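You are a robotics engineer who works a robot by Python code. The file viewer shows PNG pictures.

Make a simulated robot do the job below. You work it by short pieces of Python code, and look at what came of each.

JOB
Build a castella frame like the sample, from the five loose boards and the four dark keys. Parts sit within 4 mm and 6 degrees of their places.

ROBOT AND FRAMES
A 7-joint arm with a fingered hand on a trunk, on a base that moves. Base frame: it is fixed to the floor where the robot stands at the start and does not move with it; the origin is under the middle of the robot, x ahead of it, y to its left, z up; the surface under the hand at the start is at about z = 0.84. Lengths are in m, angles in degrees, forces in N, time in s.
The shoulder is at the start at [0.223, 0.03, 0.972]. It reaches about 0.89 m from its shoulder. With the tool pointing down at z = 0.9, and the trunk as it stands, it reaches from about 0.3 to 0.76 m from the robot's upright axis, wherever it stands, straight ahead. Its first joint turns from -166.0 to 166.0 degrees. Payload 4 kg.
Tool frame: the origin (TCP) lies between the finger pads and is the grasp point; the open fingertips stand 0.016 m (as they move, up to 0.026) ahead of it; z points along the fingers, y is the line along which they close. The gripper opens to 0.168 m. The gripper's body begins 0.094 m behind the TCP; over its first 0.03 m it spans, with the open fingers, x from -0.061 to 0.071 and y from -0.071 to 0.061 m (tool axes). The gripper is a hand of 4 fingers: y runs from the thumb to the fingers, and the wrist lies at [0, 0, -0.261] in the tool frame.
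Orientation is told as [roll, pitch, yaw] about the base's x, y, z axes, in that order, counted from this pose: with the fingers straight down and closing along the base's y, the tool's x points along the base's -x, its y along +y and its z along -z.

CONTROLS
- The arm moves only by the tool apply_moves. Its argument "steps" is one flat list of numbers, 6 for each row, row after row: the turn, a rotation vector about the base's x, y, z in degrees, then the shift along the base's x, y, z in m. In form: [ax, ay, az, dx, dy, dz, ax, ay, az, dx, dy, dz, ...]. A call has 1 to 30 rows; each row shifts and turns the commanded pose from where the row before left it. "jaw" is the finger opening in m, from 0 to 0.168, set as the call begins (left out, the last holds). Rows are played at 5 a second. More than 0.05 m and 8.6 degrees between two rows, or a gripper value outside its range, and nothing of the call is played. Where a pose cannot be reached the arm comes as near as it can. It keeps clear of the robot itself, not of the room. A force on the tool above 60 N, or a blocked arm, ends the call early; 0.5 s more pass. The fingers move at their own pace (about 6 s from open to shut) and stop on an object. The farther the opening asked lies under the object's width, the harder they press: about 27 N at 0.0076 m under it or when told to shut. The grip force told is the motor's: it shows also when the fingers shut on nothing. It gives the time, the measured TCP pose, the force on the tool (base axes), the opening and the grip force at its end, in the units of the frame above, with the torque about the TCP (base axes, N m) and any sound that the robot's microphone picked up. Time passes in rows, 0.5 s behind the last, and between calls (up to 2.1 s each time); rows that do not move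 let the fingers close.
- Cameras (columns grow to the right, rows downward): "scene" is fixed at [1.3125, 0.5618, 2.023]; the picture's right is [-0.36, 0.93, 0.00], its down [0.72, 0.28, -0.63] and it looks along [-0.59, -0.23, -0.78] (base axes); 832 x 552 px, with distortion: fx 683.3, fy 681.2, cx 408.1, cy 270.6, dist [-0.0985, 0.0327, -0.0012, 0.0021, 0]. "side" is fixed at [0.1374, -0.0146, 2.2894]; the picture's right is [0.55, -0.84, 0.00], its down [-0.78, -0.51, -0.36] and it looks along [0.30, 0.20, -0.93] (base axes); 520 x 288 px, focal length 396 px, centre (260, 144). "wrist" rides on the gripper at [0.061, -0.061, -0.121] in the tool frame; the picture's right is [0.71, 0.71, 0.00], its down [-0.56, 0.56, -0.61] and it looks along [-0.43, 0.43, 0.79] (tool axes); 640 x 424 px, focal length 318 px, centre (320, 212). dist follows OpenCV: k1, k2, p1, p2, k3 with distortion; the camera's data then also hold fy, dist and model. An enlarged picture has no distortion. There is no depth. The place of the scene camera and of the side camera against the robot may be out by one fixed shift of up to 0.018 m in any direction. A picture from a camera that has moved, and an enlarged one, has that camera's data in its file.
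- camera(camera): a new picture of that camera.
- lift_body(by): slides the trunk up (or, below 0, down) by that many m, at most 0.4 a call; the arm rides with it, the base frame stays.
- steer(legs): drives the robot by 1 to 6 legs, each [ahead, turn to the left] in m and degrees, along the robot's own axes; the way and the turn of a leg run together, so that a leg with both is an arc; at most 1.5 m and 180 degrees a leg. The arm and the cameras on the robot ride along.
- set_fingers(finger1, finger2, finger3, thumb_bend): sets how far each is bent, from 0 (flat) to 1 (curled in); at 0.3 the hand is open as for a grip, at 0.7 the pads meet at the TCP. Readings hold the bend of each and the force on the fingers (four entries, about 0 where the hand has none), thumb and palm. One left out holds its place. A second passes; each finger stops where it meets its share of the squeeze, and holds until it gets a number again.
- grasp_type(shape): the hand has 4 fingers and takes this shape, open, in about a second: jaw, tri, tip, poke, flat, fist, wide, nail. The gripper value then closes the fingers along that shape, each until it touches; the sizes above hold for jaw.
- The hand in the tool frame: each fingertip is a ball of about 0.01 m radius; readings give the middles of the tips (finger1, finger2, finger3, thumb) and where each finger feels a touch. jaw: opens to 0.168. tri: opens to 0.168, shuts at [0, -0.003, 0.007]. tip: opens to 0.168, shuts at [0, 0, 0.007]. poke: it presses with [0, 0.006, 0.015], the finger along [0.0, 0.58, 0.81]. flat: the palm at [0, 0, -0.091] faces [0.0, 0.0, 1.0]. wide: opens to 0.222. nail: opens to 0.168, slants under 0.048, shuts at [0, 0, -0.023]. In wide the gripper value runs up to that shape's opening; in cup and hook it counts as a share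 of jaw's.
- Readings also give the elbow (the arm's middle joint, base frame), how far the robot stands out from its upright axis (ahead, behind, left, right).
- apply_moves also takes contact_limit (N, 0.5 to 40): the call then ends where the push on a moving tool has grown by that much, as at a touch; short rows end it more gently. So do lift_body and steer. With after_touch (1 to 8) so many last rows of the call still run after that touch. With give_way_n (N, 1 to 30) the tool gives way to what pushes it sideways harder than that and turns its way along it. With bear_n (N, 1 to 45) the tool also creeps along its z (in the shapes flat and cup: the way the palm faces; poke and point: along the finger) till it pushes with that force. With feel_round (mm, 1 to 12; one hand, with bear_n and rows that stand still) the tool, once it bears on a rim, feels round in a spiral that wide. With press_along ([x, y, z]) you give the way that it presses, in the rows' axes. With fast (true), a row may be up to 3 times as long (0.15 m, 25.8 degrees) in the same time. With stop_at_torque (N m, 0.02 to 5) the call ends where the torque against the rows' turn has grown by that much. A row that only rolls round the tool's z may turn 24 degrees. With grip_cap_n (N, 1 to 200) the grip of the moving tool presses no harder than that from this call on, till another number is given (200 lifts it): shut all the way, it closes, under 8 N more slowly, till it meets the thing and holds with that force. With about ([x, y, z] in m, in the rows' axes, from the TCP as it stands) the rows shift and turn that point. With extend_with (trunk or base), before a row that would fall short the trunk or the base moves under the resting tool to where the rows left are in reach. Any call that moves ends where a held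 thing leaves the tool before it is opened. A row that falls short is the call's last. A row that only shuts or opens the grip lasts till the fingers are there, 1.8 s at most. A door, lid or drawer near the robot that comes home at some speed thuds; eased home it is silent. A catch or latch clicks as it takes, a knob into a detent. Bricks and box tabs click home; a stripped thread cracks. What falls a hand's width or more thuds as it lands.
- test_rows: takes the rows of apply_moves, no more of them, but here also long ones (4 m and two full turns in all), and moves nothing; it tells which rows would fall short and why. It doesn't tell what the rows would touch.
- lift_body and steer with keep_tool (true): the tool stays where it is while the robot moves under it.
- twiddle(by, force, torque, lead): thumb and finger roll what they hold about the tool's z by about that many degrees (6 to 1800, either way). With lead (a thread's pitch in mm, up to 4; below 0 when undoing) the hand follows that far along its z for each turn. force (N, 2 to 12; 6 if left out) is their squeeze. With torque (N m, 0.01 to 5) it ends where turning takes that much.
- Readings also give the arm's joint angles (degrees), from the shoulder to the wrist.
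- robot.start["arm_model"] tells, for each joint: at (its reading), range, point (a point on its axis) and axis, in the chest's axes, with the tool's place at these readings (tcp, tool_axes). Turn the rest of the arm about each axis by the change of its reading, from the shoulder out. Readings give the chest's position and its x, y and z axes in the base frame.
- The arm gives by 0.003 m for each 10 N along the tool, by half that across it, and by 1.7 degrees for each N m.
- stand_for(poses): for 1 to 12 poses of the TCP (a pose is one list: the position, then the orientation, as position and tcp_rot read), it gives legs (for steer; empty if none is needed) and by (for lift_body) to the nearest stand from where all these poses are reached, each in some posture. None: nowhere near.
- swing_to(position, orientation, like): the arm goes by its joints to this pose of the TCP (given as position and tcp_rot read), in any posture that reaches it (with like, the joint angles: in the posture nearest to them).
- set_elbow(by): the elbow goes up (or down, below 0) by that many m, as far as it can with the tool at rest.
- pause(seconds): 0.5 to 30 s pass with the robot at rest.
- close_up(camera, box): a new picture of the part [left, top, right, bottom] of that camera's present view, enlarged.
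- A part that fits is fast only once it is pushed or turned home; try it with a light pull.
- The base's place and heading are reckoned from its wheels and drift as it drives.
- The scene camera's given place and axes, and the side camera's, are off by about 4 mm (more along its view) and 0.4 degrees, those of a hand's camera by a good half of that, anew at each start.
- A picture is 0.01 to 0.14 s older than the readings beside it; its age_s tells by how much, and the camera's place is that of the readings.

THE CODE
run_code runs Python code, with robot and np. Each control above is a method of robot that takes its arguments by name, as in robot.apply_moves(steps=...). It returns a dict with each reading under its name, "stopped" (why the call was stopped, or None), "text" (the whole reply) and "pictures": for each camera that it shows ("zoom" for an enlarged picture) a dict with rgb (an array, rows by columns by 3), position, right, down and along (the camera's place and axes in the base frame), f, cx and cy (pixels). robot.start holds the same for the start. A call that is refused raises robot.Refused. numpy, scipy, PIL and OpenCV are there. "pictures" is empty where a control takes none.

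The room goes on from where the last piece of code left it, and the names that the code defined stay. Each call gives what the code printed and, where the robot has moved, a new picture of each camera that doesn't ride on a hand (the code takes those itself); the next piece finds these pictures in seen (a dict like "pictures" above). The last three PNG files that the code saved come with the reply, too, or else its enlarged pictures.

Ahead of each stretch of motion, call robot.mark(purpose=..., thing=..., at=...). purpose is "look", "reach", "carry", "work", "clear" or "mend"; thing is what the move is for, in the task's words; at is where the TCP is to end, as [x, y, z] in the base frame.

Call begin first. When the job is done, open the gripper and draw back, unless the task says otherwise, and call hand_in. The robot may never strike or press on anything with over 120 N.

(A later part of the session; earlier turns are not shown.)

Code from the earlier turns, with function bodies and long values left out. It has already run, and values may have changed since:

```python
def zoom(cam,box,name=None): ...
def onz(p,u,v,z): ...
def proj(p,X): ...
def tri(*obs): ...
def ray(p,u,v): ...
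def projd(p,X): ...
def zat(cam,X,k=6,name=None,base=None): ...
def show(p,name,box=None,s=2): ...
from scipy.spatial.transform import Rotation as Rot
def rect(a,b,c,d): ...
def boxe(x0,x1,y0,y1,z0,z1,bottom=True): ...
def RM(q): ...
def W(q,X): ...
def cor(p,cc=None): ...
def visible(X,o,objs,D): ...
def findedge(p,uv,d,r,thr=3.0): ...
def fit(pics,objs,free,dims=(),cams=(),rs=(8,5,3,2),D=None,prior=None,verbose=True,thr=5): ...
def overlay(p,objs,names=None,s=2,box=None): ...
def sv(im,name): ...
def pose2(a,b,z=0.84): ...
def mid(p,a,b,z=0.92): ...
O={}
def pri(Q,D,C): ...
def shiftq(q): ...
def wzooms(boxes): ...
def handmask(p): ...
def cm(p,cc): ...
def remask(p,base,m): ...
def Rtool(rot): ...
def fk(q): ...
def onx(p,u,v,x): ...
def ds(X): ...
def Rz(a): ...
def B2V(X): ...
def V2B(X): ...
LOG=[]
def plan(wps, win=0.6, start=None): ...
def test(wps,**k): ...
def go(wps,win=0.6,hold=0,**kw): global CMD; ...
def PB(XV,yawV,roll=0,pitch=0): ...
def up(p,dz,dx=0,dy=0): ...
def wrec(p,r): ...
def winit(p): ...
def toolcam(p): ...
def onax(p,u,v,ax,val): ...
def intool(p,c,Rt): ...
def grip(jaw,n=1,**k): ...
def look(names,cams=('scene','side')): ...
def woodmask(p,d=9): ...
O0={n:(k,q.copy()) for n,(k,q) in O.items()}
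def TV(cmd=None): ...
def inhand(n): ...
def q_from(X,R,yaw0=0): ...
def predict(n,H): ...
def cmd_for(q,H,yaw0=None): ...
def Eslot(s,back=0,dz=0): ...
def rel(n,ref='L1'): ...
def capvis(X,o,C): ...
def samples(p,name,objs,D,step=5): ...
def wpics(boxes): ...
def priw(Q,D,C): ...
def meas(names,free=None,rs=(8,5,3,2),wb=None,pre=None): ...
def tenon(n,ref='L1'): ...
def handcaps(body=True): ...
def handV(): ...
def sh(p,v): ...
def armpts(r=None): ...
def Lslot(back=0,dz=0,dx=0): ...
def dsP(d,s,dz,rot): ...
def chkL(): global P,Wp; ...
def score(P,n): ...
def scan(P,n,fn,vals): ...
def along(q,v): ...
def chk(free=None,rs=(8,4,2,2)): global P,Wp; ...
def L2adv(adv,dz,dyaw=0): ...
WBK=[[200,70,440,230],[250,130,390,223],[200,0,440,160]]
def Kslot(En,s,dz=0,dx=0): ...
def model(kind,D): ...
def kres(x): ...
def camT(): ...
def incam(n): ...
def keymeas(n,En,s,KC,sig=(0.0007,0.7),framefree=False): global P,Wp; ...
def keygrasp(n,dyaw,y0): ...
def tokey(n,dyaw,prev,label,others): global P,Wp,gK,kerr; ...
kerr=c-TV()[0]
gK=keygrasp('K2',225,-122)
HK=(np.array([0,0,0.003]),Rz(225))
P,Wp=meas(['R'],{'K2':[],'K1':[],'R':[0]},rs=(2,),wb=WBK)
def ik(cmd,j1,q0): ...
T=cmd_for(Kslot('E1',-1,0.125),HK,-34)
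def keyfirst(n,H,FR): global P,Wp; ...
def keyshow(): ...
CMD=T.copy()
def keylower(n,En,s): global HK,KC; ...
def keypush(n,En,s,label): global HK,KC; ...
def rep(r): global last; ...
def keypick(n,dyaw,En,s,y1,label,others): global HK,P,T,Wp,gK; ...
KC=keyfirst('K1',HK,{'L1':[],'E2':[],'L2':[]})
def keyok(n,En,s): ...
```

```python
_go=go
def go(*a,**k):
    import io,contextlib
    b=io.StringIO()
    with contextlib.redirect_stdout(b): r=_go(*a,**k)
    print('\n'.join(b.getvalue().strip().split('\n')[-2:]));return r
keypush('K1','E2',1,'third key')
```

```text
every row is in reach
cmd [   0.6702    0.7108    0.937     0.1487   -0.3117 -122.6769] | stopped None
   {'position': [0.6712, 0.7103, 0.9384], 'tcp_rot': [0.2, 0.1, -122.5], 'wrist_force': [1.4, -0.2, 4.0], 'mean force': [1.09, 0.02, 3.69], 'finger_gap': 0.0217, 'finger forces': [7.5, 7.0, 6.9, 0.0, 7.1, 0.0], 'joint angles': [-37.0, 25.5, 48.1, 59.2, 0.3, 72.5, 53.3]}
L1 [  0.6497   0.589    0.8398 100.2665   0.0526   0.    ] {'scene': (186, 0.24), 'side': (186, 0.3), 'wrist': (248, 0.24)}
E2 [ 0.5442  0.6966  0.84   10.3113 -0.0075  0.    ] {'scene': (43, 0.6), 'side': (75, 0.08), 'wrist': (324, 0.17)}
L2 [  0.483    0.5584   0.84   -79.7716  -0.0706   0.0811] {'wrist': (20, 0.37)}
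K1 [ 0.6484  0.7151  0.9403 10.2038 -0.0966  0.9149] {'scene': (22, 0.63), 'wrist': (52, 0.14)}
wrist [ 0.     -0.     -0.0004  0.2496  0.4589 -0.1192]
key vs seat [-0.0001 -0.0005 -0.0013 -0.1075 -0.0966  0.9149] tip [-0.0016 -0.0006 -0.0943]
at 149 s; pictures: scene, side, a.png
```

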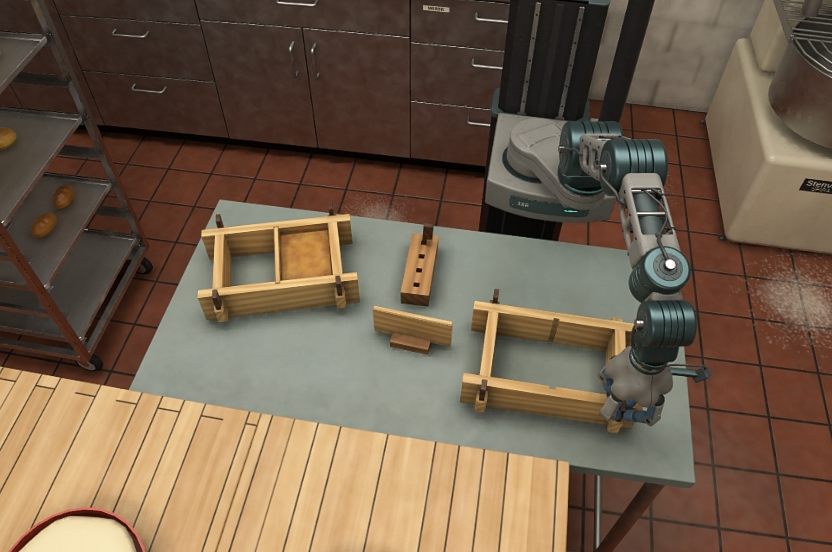

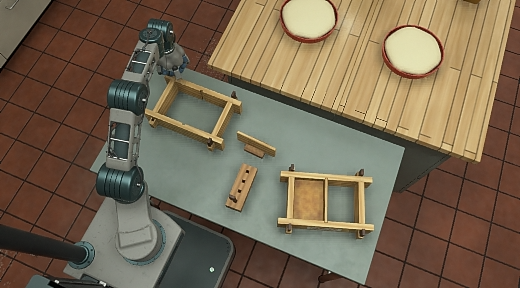

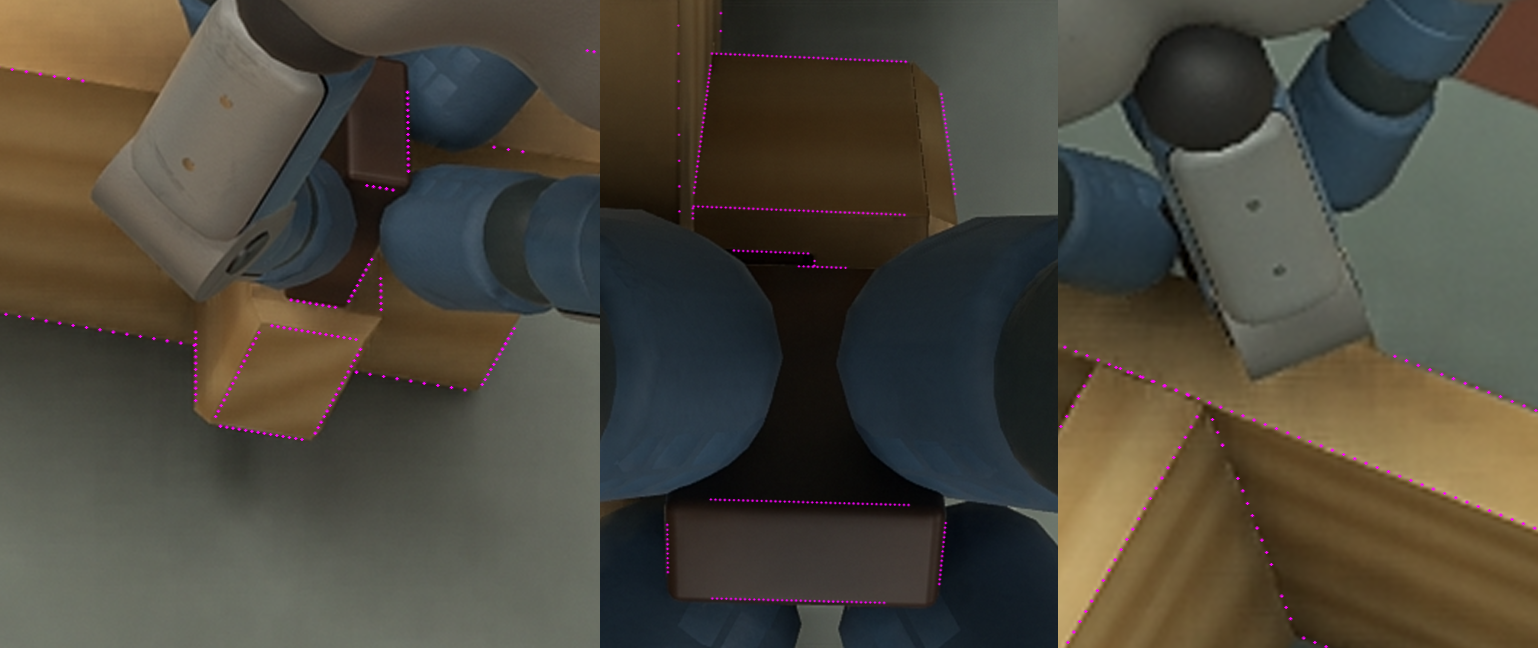

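```python
tokey('K0',225,'third key','fourth key',[])
```

```text
cmd [   0.6702    0.7108    0.937     0.1487   -0.3117 -122.6769] | stopped None
   {'position': [0.6711, 0.7105, 0.9383], 'tcp_rot': [0.1, 0.0, -122.5], 'wrist_force': [0.1, -0.2, -0.4], 'mean force': [0.27, -0.03, 0.43], 'finger_gap': 0.0362, 'finger forces': [0.0, 0.0, 0.0, 0.0, 0.0, 0.0], 'joint angles': [-36.9, 25.4, 48.2, 59.0, 0.3, 72.7, 53.3]}
K0 [  0.3573   0.2431   0.9391 103.5101   0.7954   2.7635] {'scene': (97, 0.29), 'side': (57, 0.4)}
R [ 0.4176  0.2464  0.8398 12.3344  0.      0.    ] {'scene': (538, 0.15), 'side': (386, 0.12)}
25 every row is in reach
cmd [   0.3764    0.2412    0.9644    1.7429   -2.1657 -122.8004] | stopped None
   {'position': [0.3751, 0.24, 0.9647], 'tcp_rot': [1.4, -2.3, -122.6], 'wrist_force': [-0.2, 0.2, 0.2], 'finger_gap': 0.0363, 'finger forces': [0.1, 0.0, 0.0, 0.0, 0.1, 0.1], 'joint angles': [-10.7, 77.4, -7.5, 134.0, 2.3, 51.3, -26.4]}
L2 [  0.4827   0.5584   0.84   -79.6824  -0.0862   0.0811] {'scene': (1595, 0.18), 'side': (843, 0.35)}
E1 [ 0.5886  0.4508  0.8402 10.2639  0.0583 -0.0171] {'scene': (605, 0.12), 'side': (425, 0.07)}
E2 [ 0.5438  0.6964  0.84   10.3247 -0.0075  0.    ] {'scene': (807, 0.18), 'side': (469, 0.1)}
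L1 [  0.6496   0.589    0.8398 100.3662   0.0509   0.    ] {'scene': (1416, 0.13), 'side': (990, 0.07)}
L2 in L1 [ -0.0001   0.1696   0.0001 179.9514  -0.0353   0.0812]
E1 tip in L2 [ 0.1247 -0.0352  0.0403] 89.94630350833293 in L1 [ -0.1249   0.0849   0.0003 -90.1024]
E2 tip in L2 [-0.1249 -0.0352  0.0397] 90.0071392866002 in L1 [  0.1247   0.0847   0.0001 -90.0415]
K0 [  0.3573   0.2435   0.9391 101.2495   0.7954   2.7635] {'scene': (81, 0.44), 'wrist': (202, 0.59)}
R [ 0.4176  0.2464  0.8398 12.3344  0.      0.    ] {'scene': (540, 0.16), 'side': (217, 0.11), 'wrist': (359, 0.18)}
wrist [ 0.0042  0.0012  0.0026  0.1866 -0.3169 -0.7107]
hand err [ 0.0038 -0.0015 -0.0014] [0.0299 0.7443 0.383 ]
hand in key [-0.0025 -0.0017  0.0235]
at 156 s; pictures: scene, side, a.png
```

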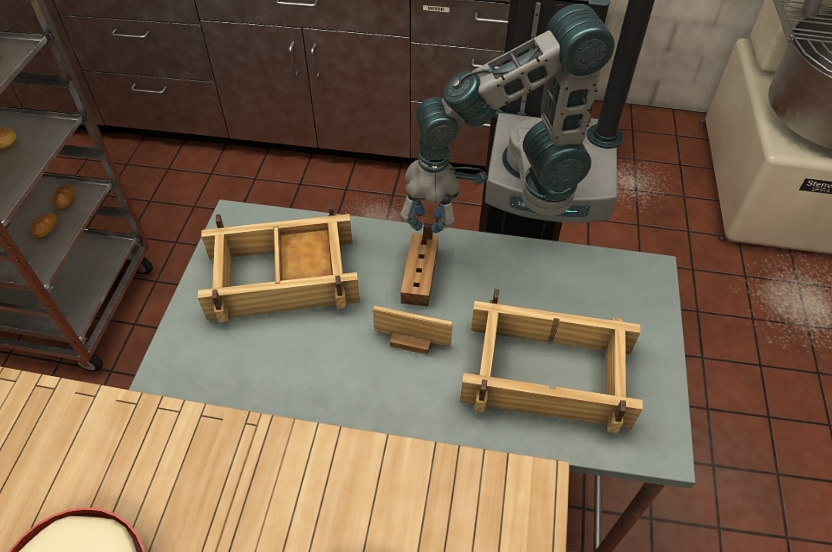

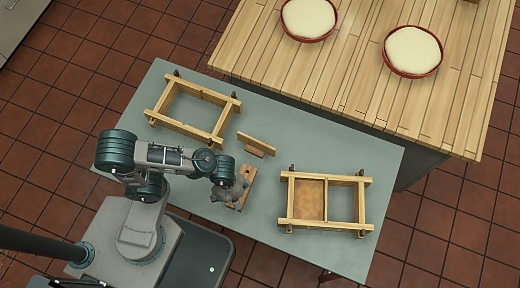

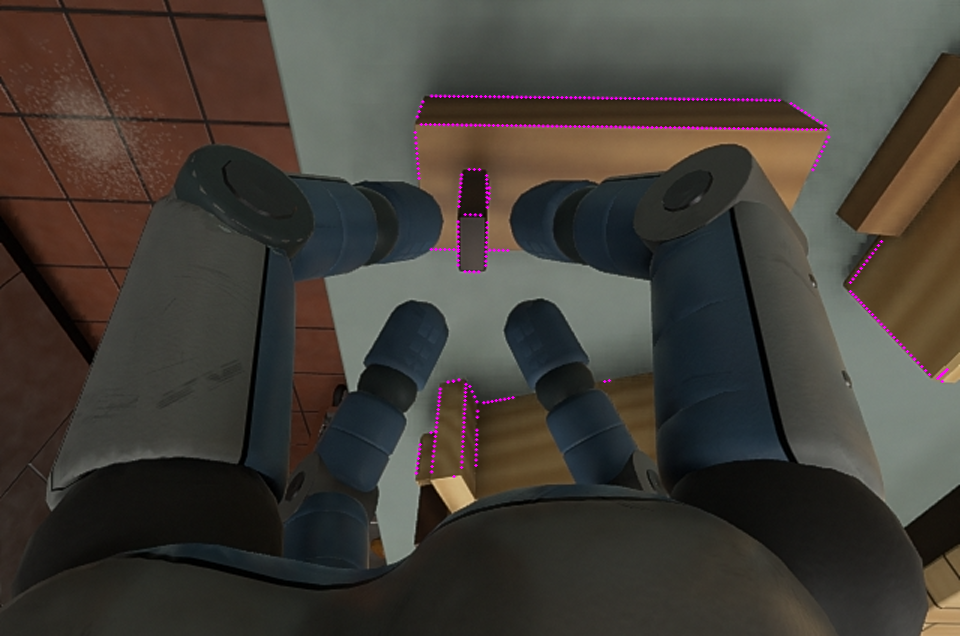

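```python
kerr[2]*=0.5
keypick('K0',225,'E2',-1,-34,'fourth key',[])
meas(['L2','E1','E2','L1'],{k:[0,1,3] for k in ['L2','E1','E2','L1']},rs=(6,3,2))
KC=keyfirst('K0',HK,{'L1':[],'E2':[],'L2':[]});keymeas('K0','E2',-1,KC);keyshow()
```

```text
cmd [   0.3741    0.242     0.9371    1.7429   -2.1657 -123.1004] | stopped None
   {'position': [0.3738, 0.2406, 0.9364], 'tcp_rot': [1.4, -2.3, -123.1], 'wrist_force': [0.5, -0.7, 0.6], 'finger_gap': 0.0363, 'finger forces': [0.0, 0.0, 0.0, 0.0, 0.1, 0.1], 'joint angles': [-10.4, 77.4, -4.3, 137.2, 2.1, 44.9, -25.9]}
K0 [  0.3573   0.2435   0.9391 101.2495   0.7954   2.7635] {'scene': (36, 0.38), 'wrist': (248, 0.64)}
R [ 0.4176  0.2464  0.8398 12.3344  0.      0.    ] {'scene': (325, 0.14), 'side': (113, 0.13), 'wrist': (518, 0.17)}
wrist [ 0.0042  0.0011  0.0028  0.1289 -0.2138 -0.4547]
hand err [ 0.0041 -0.0016 -0.0016] [0.0279 0.4925 0.2562]
hand in key [-0.0001 -0.0003 -0.0039]
cmd [   0.3741    0.242     0.9371    1.7429   -2.1657 -123.1004] | stopped None
   {'position': [0.3736, 0.2406, 0.9366], 'tcp_rot': [1.4, -2.3, -123.1], 'wrist_force': [-0.5, 0.4, -1.1], 'mean force': [-0.02, 0.02, 0.13], 'finger_gap': 0.0183, 'finger forces': [7.0, 0.0, 0.0, 0.0, 7.5, 0.0], 'joint angles': [-10.4, 77.4, -4.4, 137.2, 2.1, 44.9, -25.9]}
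Traceback (most recent call last):
  File "code64", line 3, in <module>
    keypick('K0',225,'E2',-1,-34,'fourth key',[])
    ~~~~~~~^^^^^^^^^^^^^^^^^^^^^^^^^^^^^^^^^^^^^^
  File "code60", line 15, in keypick
    assert min(np.array(last['finger forces'])[[0,1,2,4]])>2
           ^^^^^^^^^^^^^^^^^^^^^^^^^^^^^^^^^^^^^^^^^^^^^^^^^
AssertionError
at 159 s; pictures: scene, side, 817_zoom.png, 818_zoom.png, 819_zoom.png
```

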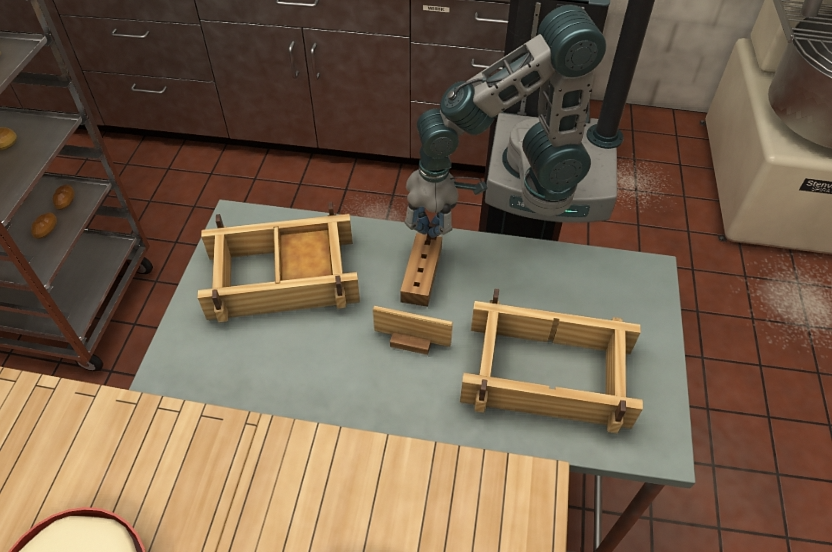

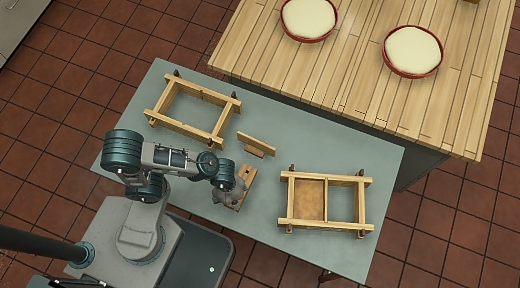

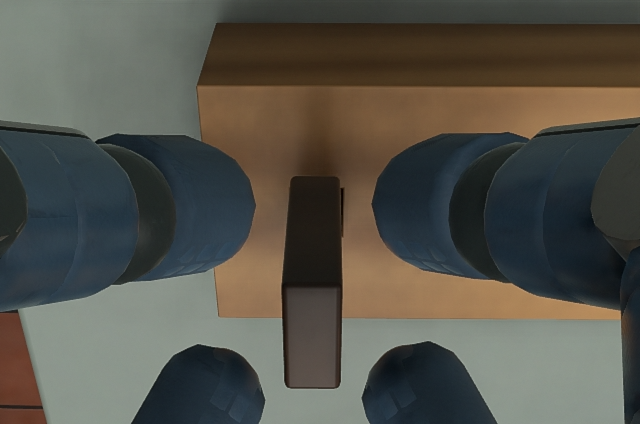

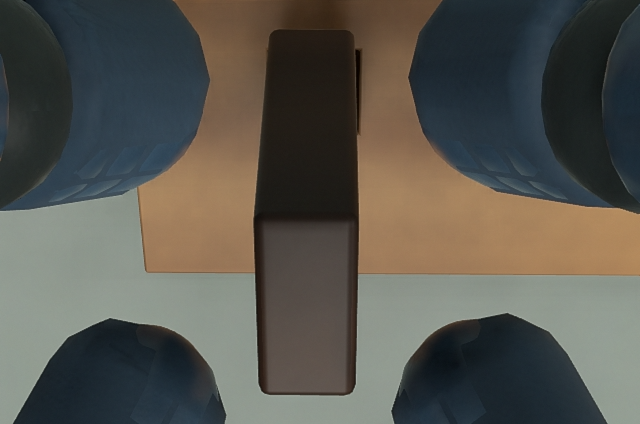

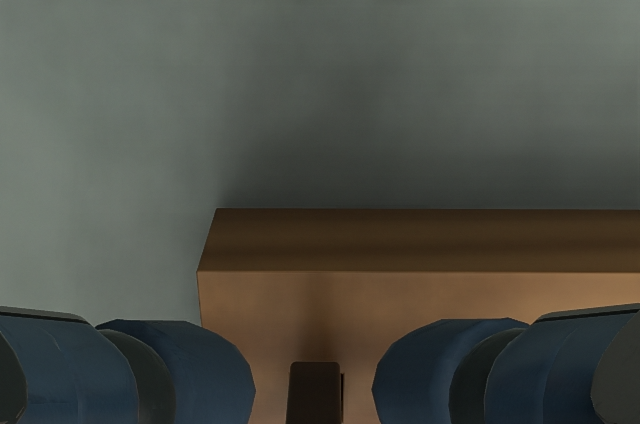

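```python
print(last['text'])
O['R'][1][3]-=2.5;O['R'][1][1]+=0.004
P,Wp=meas(['R'],{'R':[0,1,3]},rs=(12,8,4,2),wb=WBK);print(O['R'][1]-O0['R'][1])
show(Wp[1],'a.png',None,2)
p=zat('scene',O['K0'][1][:3]-[0,0,0.02]);show(p,'b.png',(230,100,600,450),2.5)
```

```text
clock: 159.3
position: [0.3736, 0.2406, 0.9366]
tcp_rot: [1.4, -2.3, -123.1]
wrist_force: [-0.5, 0.4, -1.1]
mean force: [-0.02, 0.02, 0.13]
ft_torque: [0.0, -0.01, 0.01]
finger_gap: 0.0183
finger_force: 5.7
shape: jaw
bend: [0.67, 0.7, 0.7, 0.65]
finger forces: [7.0, 0.0, 0.0, 0.0, 7.5, 0.0]
fingertips: [[0.0166, 0.0001, 0.0049], [-0.0002, 0.0098, 0.0037], [-0.0108, 0.0003, 0.0042], [0.0004, -0.0182, 0.0058]]
touch: [[0.0104, -0.0049, 0.0067], -, -, [0.0051, -0.0129, 0.0054]]
joint angles: [-10.4, 77.4, -4.4, 137.2, 2.1, 44.9, -25.9]
elbow: [0.2509, 0.451, 1.3649]
joints allow a turn about the tool's z of: [190.0, -150.0]
trunk travel left (down, up): [-0.586, 0.004]
robot x, y, heading: [0.0254, 0.3963, 9.7]
stands out: [0.377, 0.259, 0.267, 0.268]
chest position: [0.0268, 0.3992, 1.1009]
chest axes: [[0.9861, 0.1659, 0.0], [-0.1659, 0.9861, 0.0], [0.0, 0.0, 1.0]]
R [0.4157 0.2501 0.8398 9.0021 0.     0.    ] {'scene': (357, 0.13), 'side': (121, 0.11), 'wrist': (336, 0.13)}
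wrist [ 0.0046  0.0014 -0.0008 -0.1847 -0.2348 -0.5074]
[-0.002   0.0037  0.     -3.3277  0.      0.    ]
at 159 s; pictures: a.png, b.png
```

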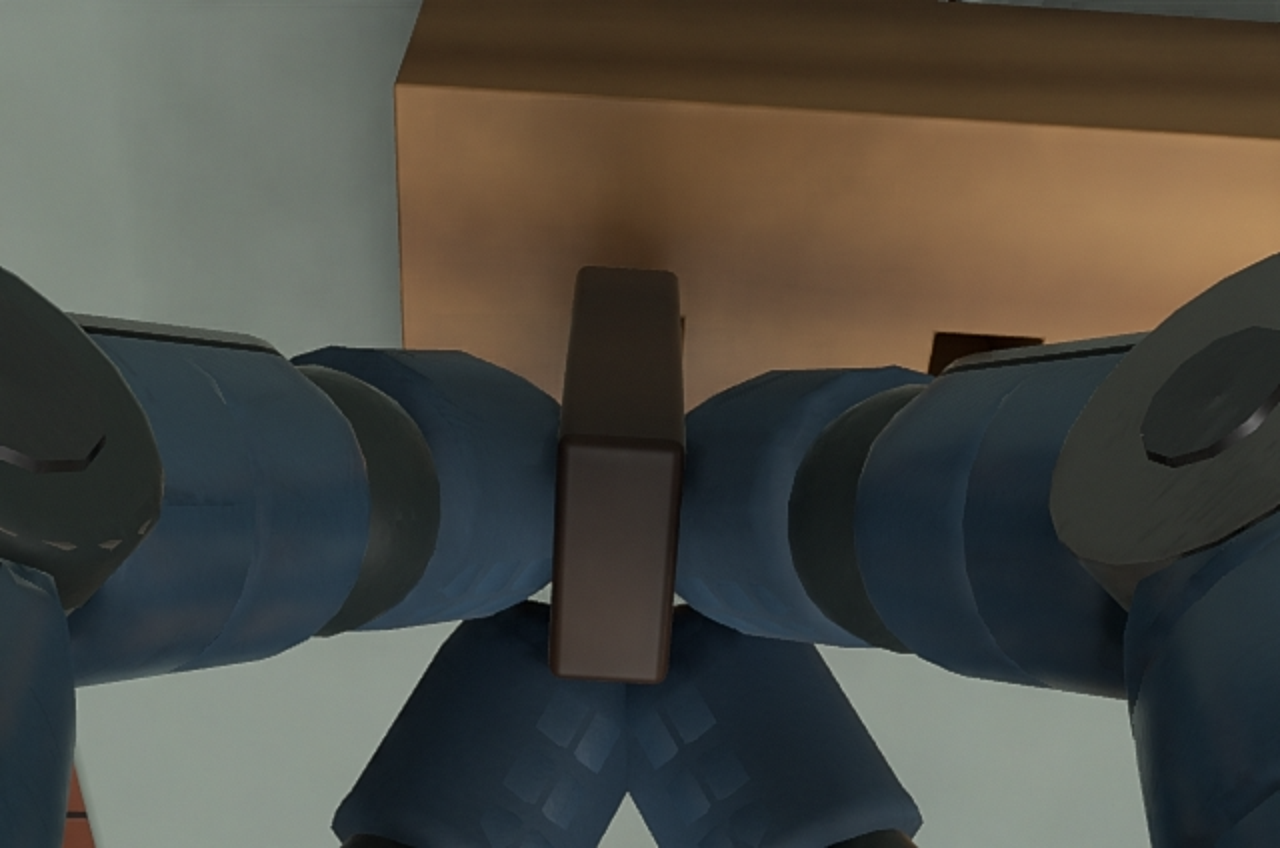

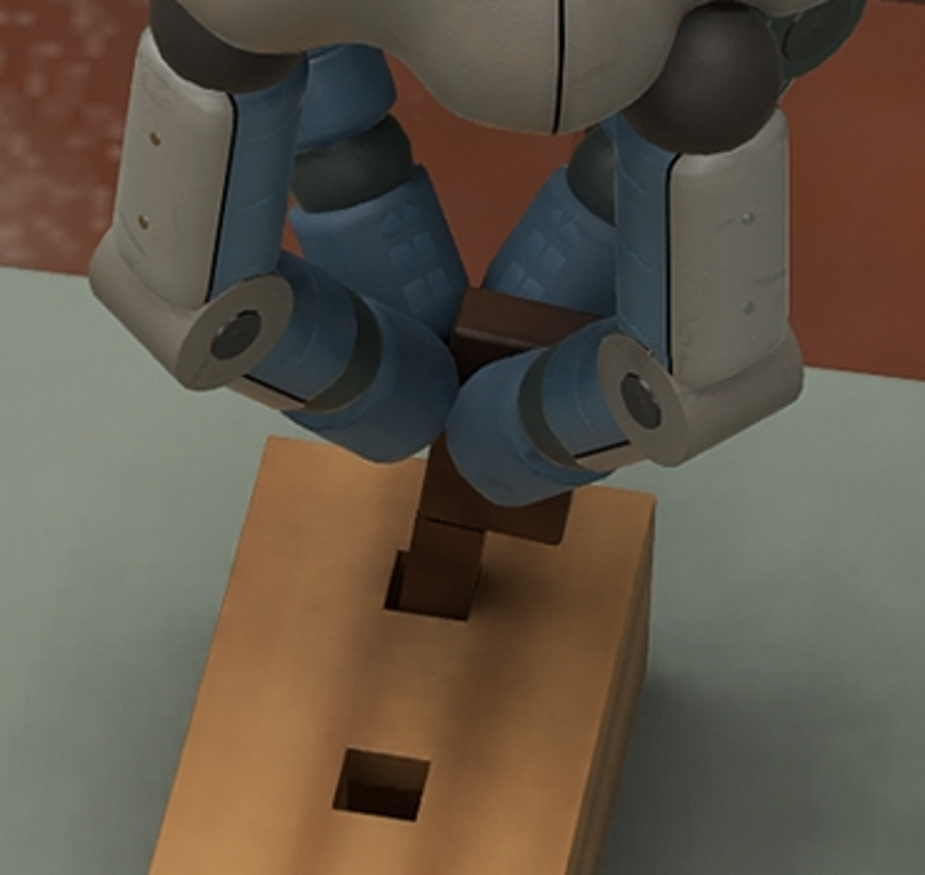

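```python
robot.mark(purpose='mend',thing='fourth key, grip anew',at=up(CMD,0,-0.002,0.007)[:3].tolist())
grip(0.044)
Ra,Rb=O0['R'][1],O['R'][1];q=O0['K0'][1].copy()
q[:3]=W(Rb,(q[:3]-Ra[:3])@RM(Ra));q[3]+=Rb[3]-Ra[3]-1;O['K0']=('K',q)
P,Wp=meas(['R'],{'R':[0,1,3]},rs=(6,4,2),wb=WBK)
Pk=look(['K0']);C=handcaps()
for p_ in Pk: p_['caps']=C
q0=q.copy()
fit(Pk+Wp,O,{'K0':[0,1,2,3,4,5]},rs=(8,5,3,2),prior=lambda Q,D,Cc:(Q['K0']-q0)/[.001,.001,.0002,2,1,1])
c=handV();kerr=c-TV()[0];print('hand in key',(c-O['K0'][1][:3])@RM(O['K0'][1]))
sv(overlay(Wp[1],O,s=1.8),'a.png')
```

```text
cmd [   0.3741    0.242     0.9371    1.7429   -2.1657 -123.1004] | stopped None
   {'position': [0.3736, 0.2407, 0.9366], 'tcp_rot': [1.4, -2.3, -123.1], 'wrist_force': [-0.6, -0.1, -0.1], 'mean force': [0.21, -0.29, 0.12], 'finger_gap': 0.0455, 'finger forces': [0.0, 0.0, 0.0, 0.0, 0.0, 0.0], 'joint angles': [-10.4, 77.4, -4.4, 137.2, 2.1, 44.9, -25.9]}
R [0.4155 0.2504 0.8398 8.6731 0.     0.    ] {'scene': (345, 0.14), 'side': (104, 0.13), 'wrist': (429, 0.13)}
wrist [ 0.0032  0.0008  0.0026  0.072   0.0168 -0.3721]
K0 [ 0.3535  0.2546  0.9394 98.7772 -0.0831  5.3643] {'scene': (36, 0.81), 'wrist': (295, 0.29)}
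hand err [ 0.0036 -0.0015 -0.0016] [0.0205 0.257  0.3439]
hand in key [-0.0113 -0.0019 -0.0052]
at 160 s; pictures: scene, side, a.png
```

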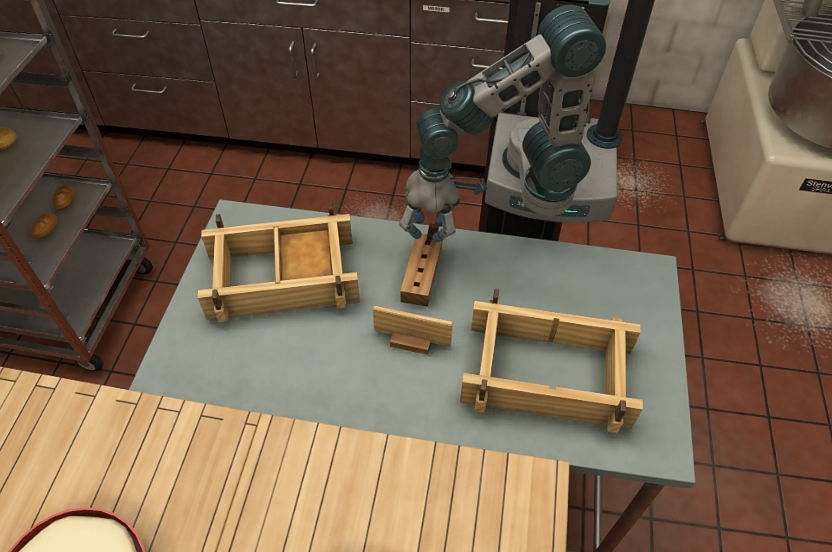

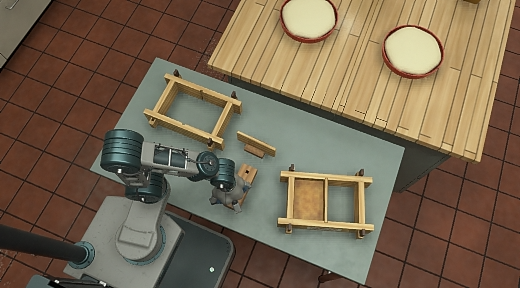

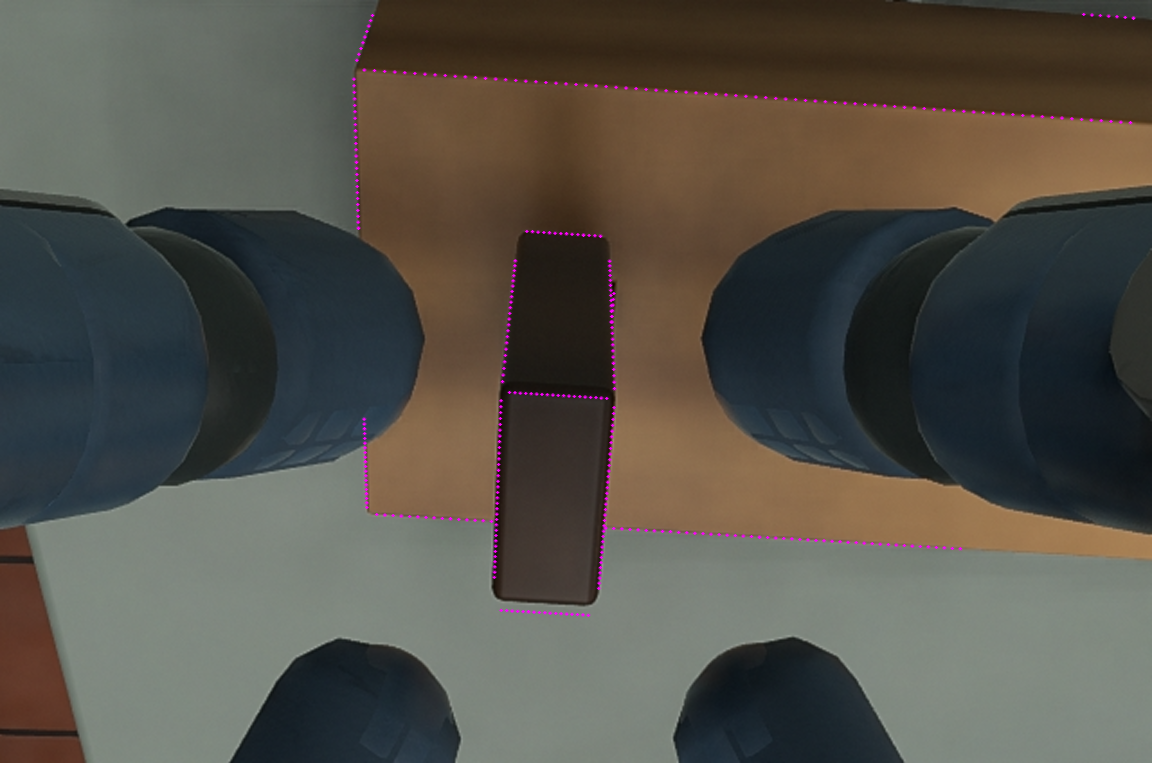

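```python
O['K0'][1][:3]=W(O['K0'][1],[0.001,0,0]);O['K0'][1][2]=0.9385;q0=O['K0'][1].copy()
fit(Pk+Wp,O,{'K0':[0,1,2,3,4,5]},rs=(4,3,2,2),prior=lambda Q,D,Cc:(Q['K0']-q0)/[.001,.001,.0005,2,1,1])
print('hand in key',(c-O['K0'][1][:3])@RM(O['K0'][1]))
sv(np.hstack([overlay(Wp[1],O,s=2,box=(200,80,440,400)),overlay(Pk[0],O,s=2,box=(260,110,580,430))]),'a.png')
```

```text
K0 [ 0.3535  0.255   0.9382 99.0015 -0.0284  6.6736] {'scene': (42, 0.41), 'wrist': (260, 0.31)}
hand in key [-0.0117 -0.0018 -0.0044]
at 160 s; pictures: a.png
```

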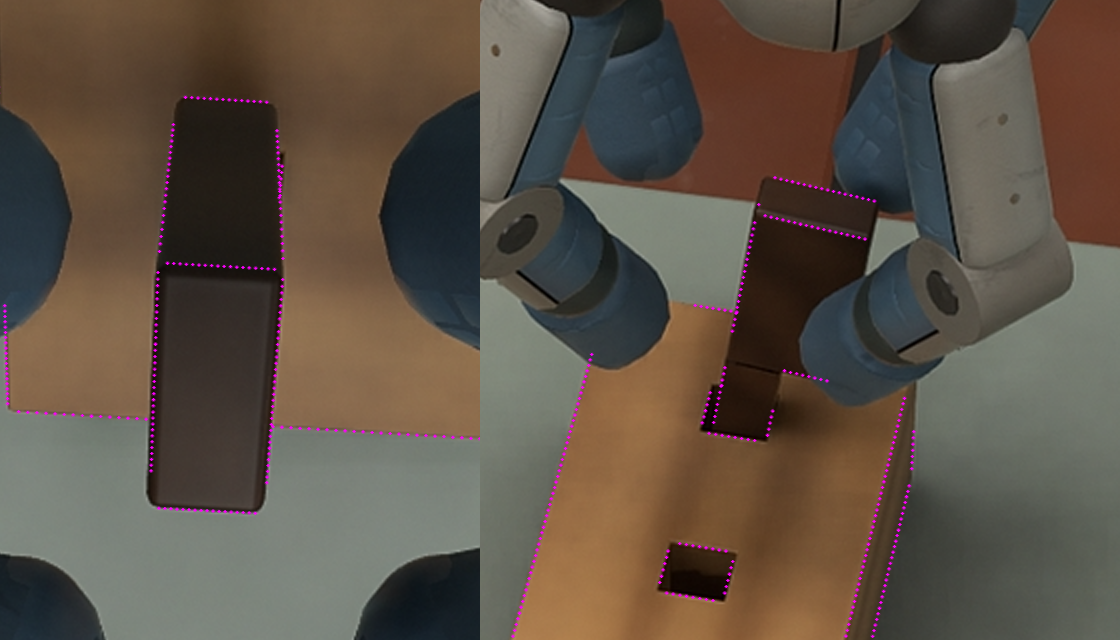

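```python
q=O['K0'][1].copy();q[3]=98.9;q[4]=0;q[5]=5.8;q[2]=0.9386
gK=cmd_for(q,(np.array([0,0,0.003]),Rz(225)),-126);gK[:3]-=kerr*[1,1,0.6];gK[5]-=0.3
go([(gK,0.025,10)],win=0.4,jaw=0.034)
P,Wp=meas(['R'],{'K0':[],'R':[0,1,3]},rs=(3,2),wb=WBK)
c=handV();e_=(c-O['K0'][1][:3])@RM(O['K0'][1]);print('hand in key',e_)
assert np.abs(e_-[0,0,-0.003]).max()<0.002
r=grip(0.013,grip_cap_n=8);print(r['fingertips'],r.get('touch'))
w=zoom('wrist',[200,70,440,230]);show(w,'a.png',None,1.5)
```

```text
cmd [   0.3706    0.2534    0.9368    4.1082   -4.0977 -126.7072] | stopped None
   {'position': [0.3702, 0.2532, 0.9361], 'tcp_rot': [4.3, -4.2, -126.7], 'wrist_force': [0.5, -0.2, 0.4], 'finger_gap': 0.0342, 'finger forces': [0.0, 0.1, 0.0, 0.1, 0.1, 0.0], 'joint angles': [-13.6, 79.0, -7.8, 141.2, 3.3, 41.3, -21.6]}
K0 [ 0.3535  0.255   0.9382 99.0015 -0.0284  6.6736] {'scene': (34, 0.36), 'side': (2, 0.74), 'wrist': (200, 0.36)}
R [0.4156 0.2504 0.8398 8.679  0.     0.    ] {'scene': (338, 0.14), 'side': (145, 0.15), 'wrist': (470, 0.12)}
wrist [ 0.0017 -0.0003  0.0025 -0.1505  0.3839 -0.1172]
hand err [ 0.0029 -0.0014 -0.0018] [-0.1225 -0.1972  0.3998]
hand in key [ 0.0003  0.0007 -0.0034]
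cmd [   0.3706    0.2534    0.9368    4.1082   -4.0977 -126.7072] | stopped None
   {'position': [0.3703, 0.2532, 0.9361], 'tcp_rot': [4.2, -4.2, -126.7], 'wrist_force': [0.0, -0.8, 1.1], 'mean force': [0.26, -0.08, -0.06], 'finger_gap': 0.0174, 'finger forces': [6.1, 6.2, 6.4, 0.0, 5.8, 0.0], 'joint angles': [-13.6, 79.0, -7.8, 141.1, 3.3, 41.3, -21.7]}
[[0.0158, 0.0001, 0.0054], [0.0002, 0.0178, 0.0052], [-0.0168, 0.0, 0.0057], [-0.0001, -0.0146, 0.0047]] [[0.0085, -0.0017, 0.0057], [-0.0052, 0.0137, 0.0051], [-0.0123, 0.0047, 0.0059], [0.0008, -0.0075, 0.0059]]
at 163 s; pictures: scene, side, a.png
```

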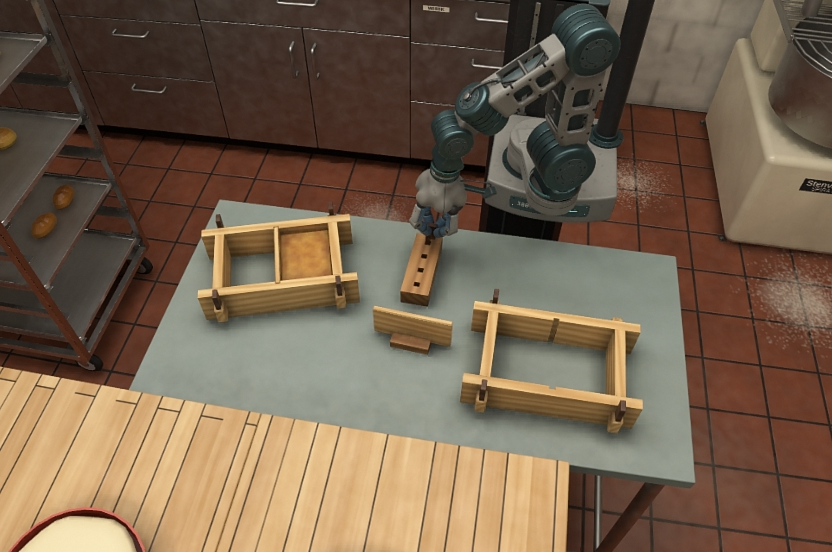

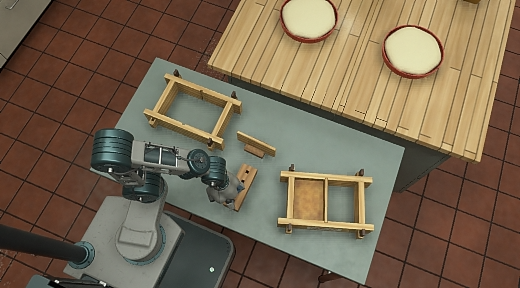

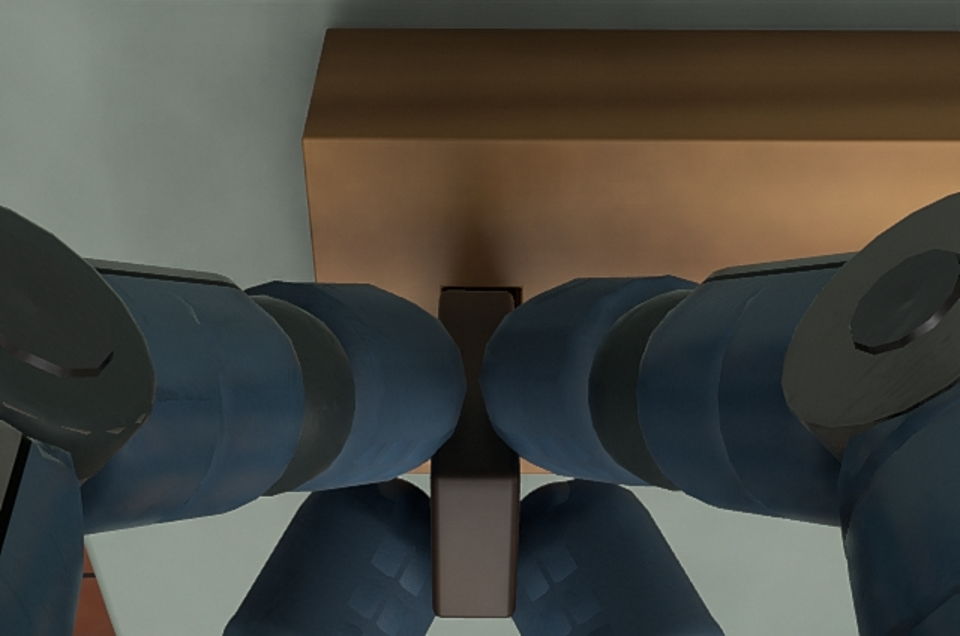

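```python
HK=(np.array([0,0,0.003])+Rz(225)@[-0.004,0,0],Rz(225)@Rot.from_euler('y',-3,degrees=True).as_matrix())
robot.mark(purpose='carry',thing='fourth key',at=cmd_for(Kslot('E2',-1),HK,-34)[:3].tolist())
go([(up(CMD,0.045,0,0.0015),0.05),(up(CMD,0.125,0.005,0.02),0.12)])
print(last['fingertips'],last.get('touch'))
meas(['R'],{'R':[0,1,3]},rs=(8,4,2))
KC=keyfirst('K0',HK,{'R':[],'SL2':[],'D':[]});keyshow()
```

```text
cmd [   0.3756    0.2734    1.0618    4.1082   -4.0977 -126.7072] | stopped None
   {'position': [0.3755, 0.2719, 1.0603], 'tcp_rot': [4.2, -4.2, -126.7], 'wrist_force': [-0.3, -0.7, 0.1], 'finger_gap': 0.0175, 'finger forces': [6.0, 6.0, 6.4, 0.1, 5.2, 0.0], 'joint angles': [-23.5, 84.5, -15.7, 121.4, 8.1, 69.0, -22.6]}
[[0.0156, -0.0002, 0.0063], [0.0002, 0.0178, 0.0052], [-0.0168, 0.0, 0.0057], [-0.0001, -0.0146, 0.0047]] [[0.0089, -0.0012, 0.0057], [-0.0056, 0.0129, 0.0057], [-0.0114, 0.0045, 0.0061], [0.0008, -0.008, 0.0062]]
R [0.4155 0.2504 0.8398 8.6641 0.     0.    ] {'scene': (368, 0.14), 'side': (189, 0.11)}
K0 [ 0.3594  0.2696  1.0641 98.3571 -0.2639  3.0599] {'scene': (44, 0.27), 'side': (7, 0.19), 'wrist': (88, 0.34)}
in hand [0.0028 0.0077 0.0018] [-0.2515  0.2605 -0.242 ]
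at 166 s; pictures: scene, side, a.png
```

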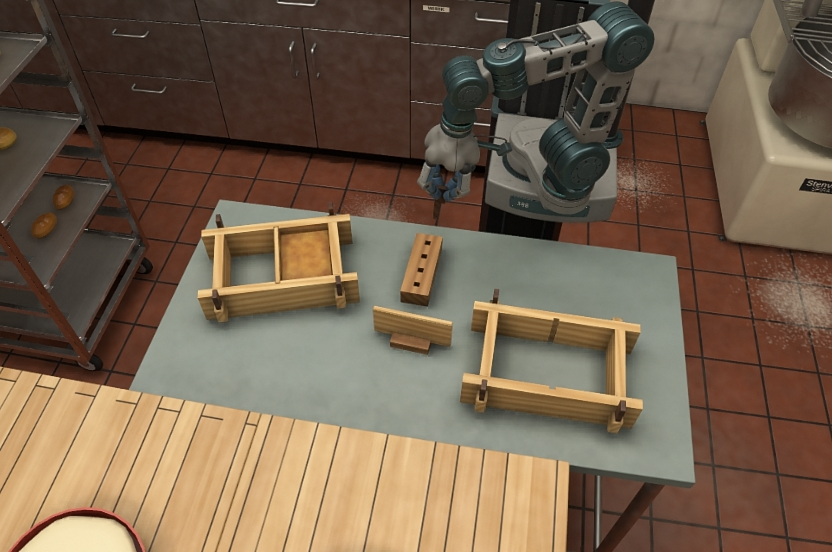

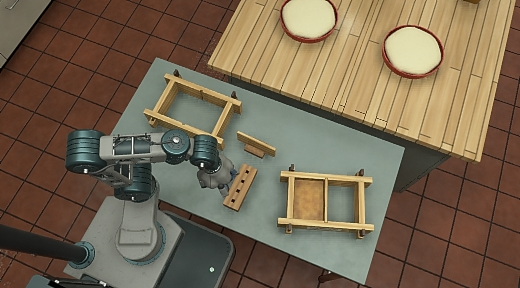

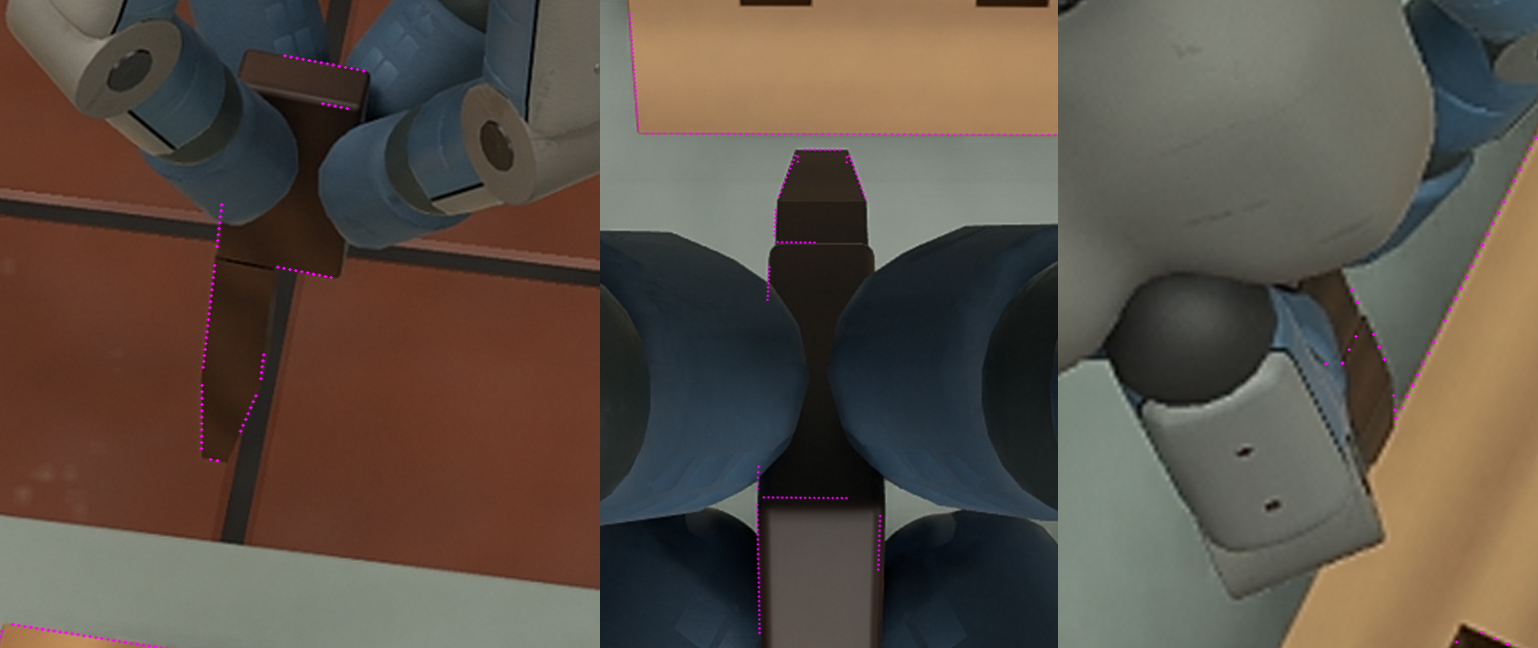

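```python
c=handV();HK=((O['K0'][1][:3]-c)@TV()[1],inhand('K0')[1]);print(HK[0])
T=cmd_for(Kslot('E2',-1,0.098,0.001),HK,-34)
wp=[(up(T,0.02),0.18,42),(T,0.06)];test(wp+[(up(T,-0.102),0.1)])
go(wp)
predict('K0',HK);keymeas('K0','E2',-1,KC,sig=(0.001,1.0),framefree=True);keyshow()
```

```text
hand err [ 0.0036 -0.0015 -0.0016] [-0.0947 -0.1373  0.4089]
[0.0038 0.004  0.0036]
22 every row is in reach
cmd [  0.455    0.6731   1.036    1.76    -2.1139 -34.6194] | stopped None
   {'position': [0.4548, 0.6741, 1.0359], 'tcp_rot': [1.8, -2.0, -34.7], 'wrist_force': [0.0, -0.4, 0.4], 'finger_gap': 0.0177, 'finger forces': [5.3, 7.3, 7.3, 0.1, 5.0, 0.0], 'joint angles': [-55.2, 43.0, -2.1, 113.0, 1.5, 66.3, -35.0]}
L2 [  0.4828   0.5584   0.84   -79.6945  -0.0862   0.0811] {'scene': (1594, 0.18), 'side': (855, 0.36)}
E1 [ 0.5886  0.4508  0.8402 10.2644  0.0583 -0.0171] {'scene': (605, 0.13), 'side': (432, 0.07)}
E2 [ 0.5438  0.6964  0.84   10.3293 -0.0075  0.    ] {'scene': (810, 0.18), 'side': (470, 0.1)}
L1 [  0.6496   0.589    0.8398 100.3662   0.0509   0.    ] {'scene': (1416, 0.13), 'side': (991, 0.07)}
L1 [  0.6496   0.589    0.8398 100.3662   0.0509   0.    ] {'side': (13, 0.11)}
E2 [ 0.5438  0.6964  0.84   10.3293 -0.0075  0.    ] {'scene': (71, 0.18), 'side': (138, 0.07), 'wrist': (101, 0.23)}
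L2 [  0.4828   0.5584   0.84   -79.6945  -0.0862   0.0811] {'scene': (234, 0.12), 'side': (144, 0.51), 'wrist': (549, 0.11)}
K0 [   0.4388    0.677     1.0388 -170.2937   -0.0683   -0.03  ] {'scene': (76, 0.28), 'side': (8, 0.64), 'wrist': (76, 0.29)}
wrist [-0.0018 -0.0004  0.001  -0.0183  0.466   0.068 ]
key vs seat [ 0.0007  0.0002  0.0972 -0.623  -0.0683 -0.03  ] tip [0.0008 0.0001 0.0042]
at 170 s; pictures: scene, side, a.png
```

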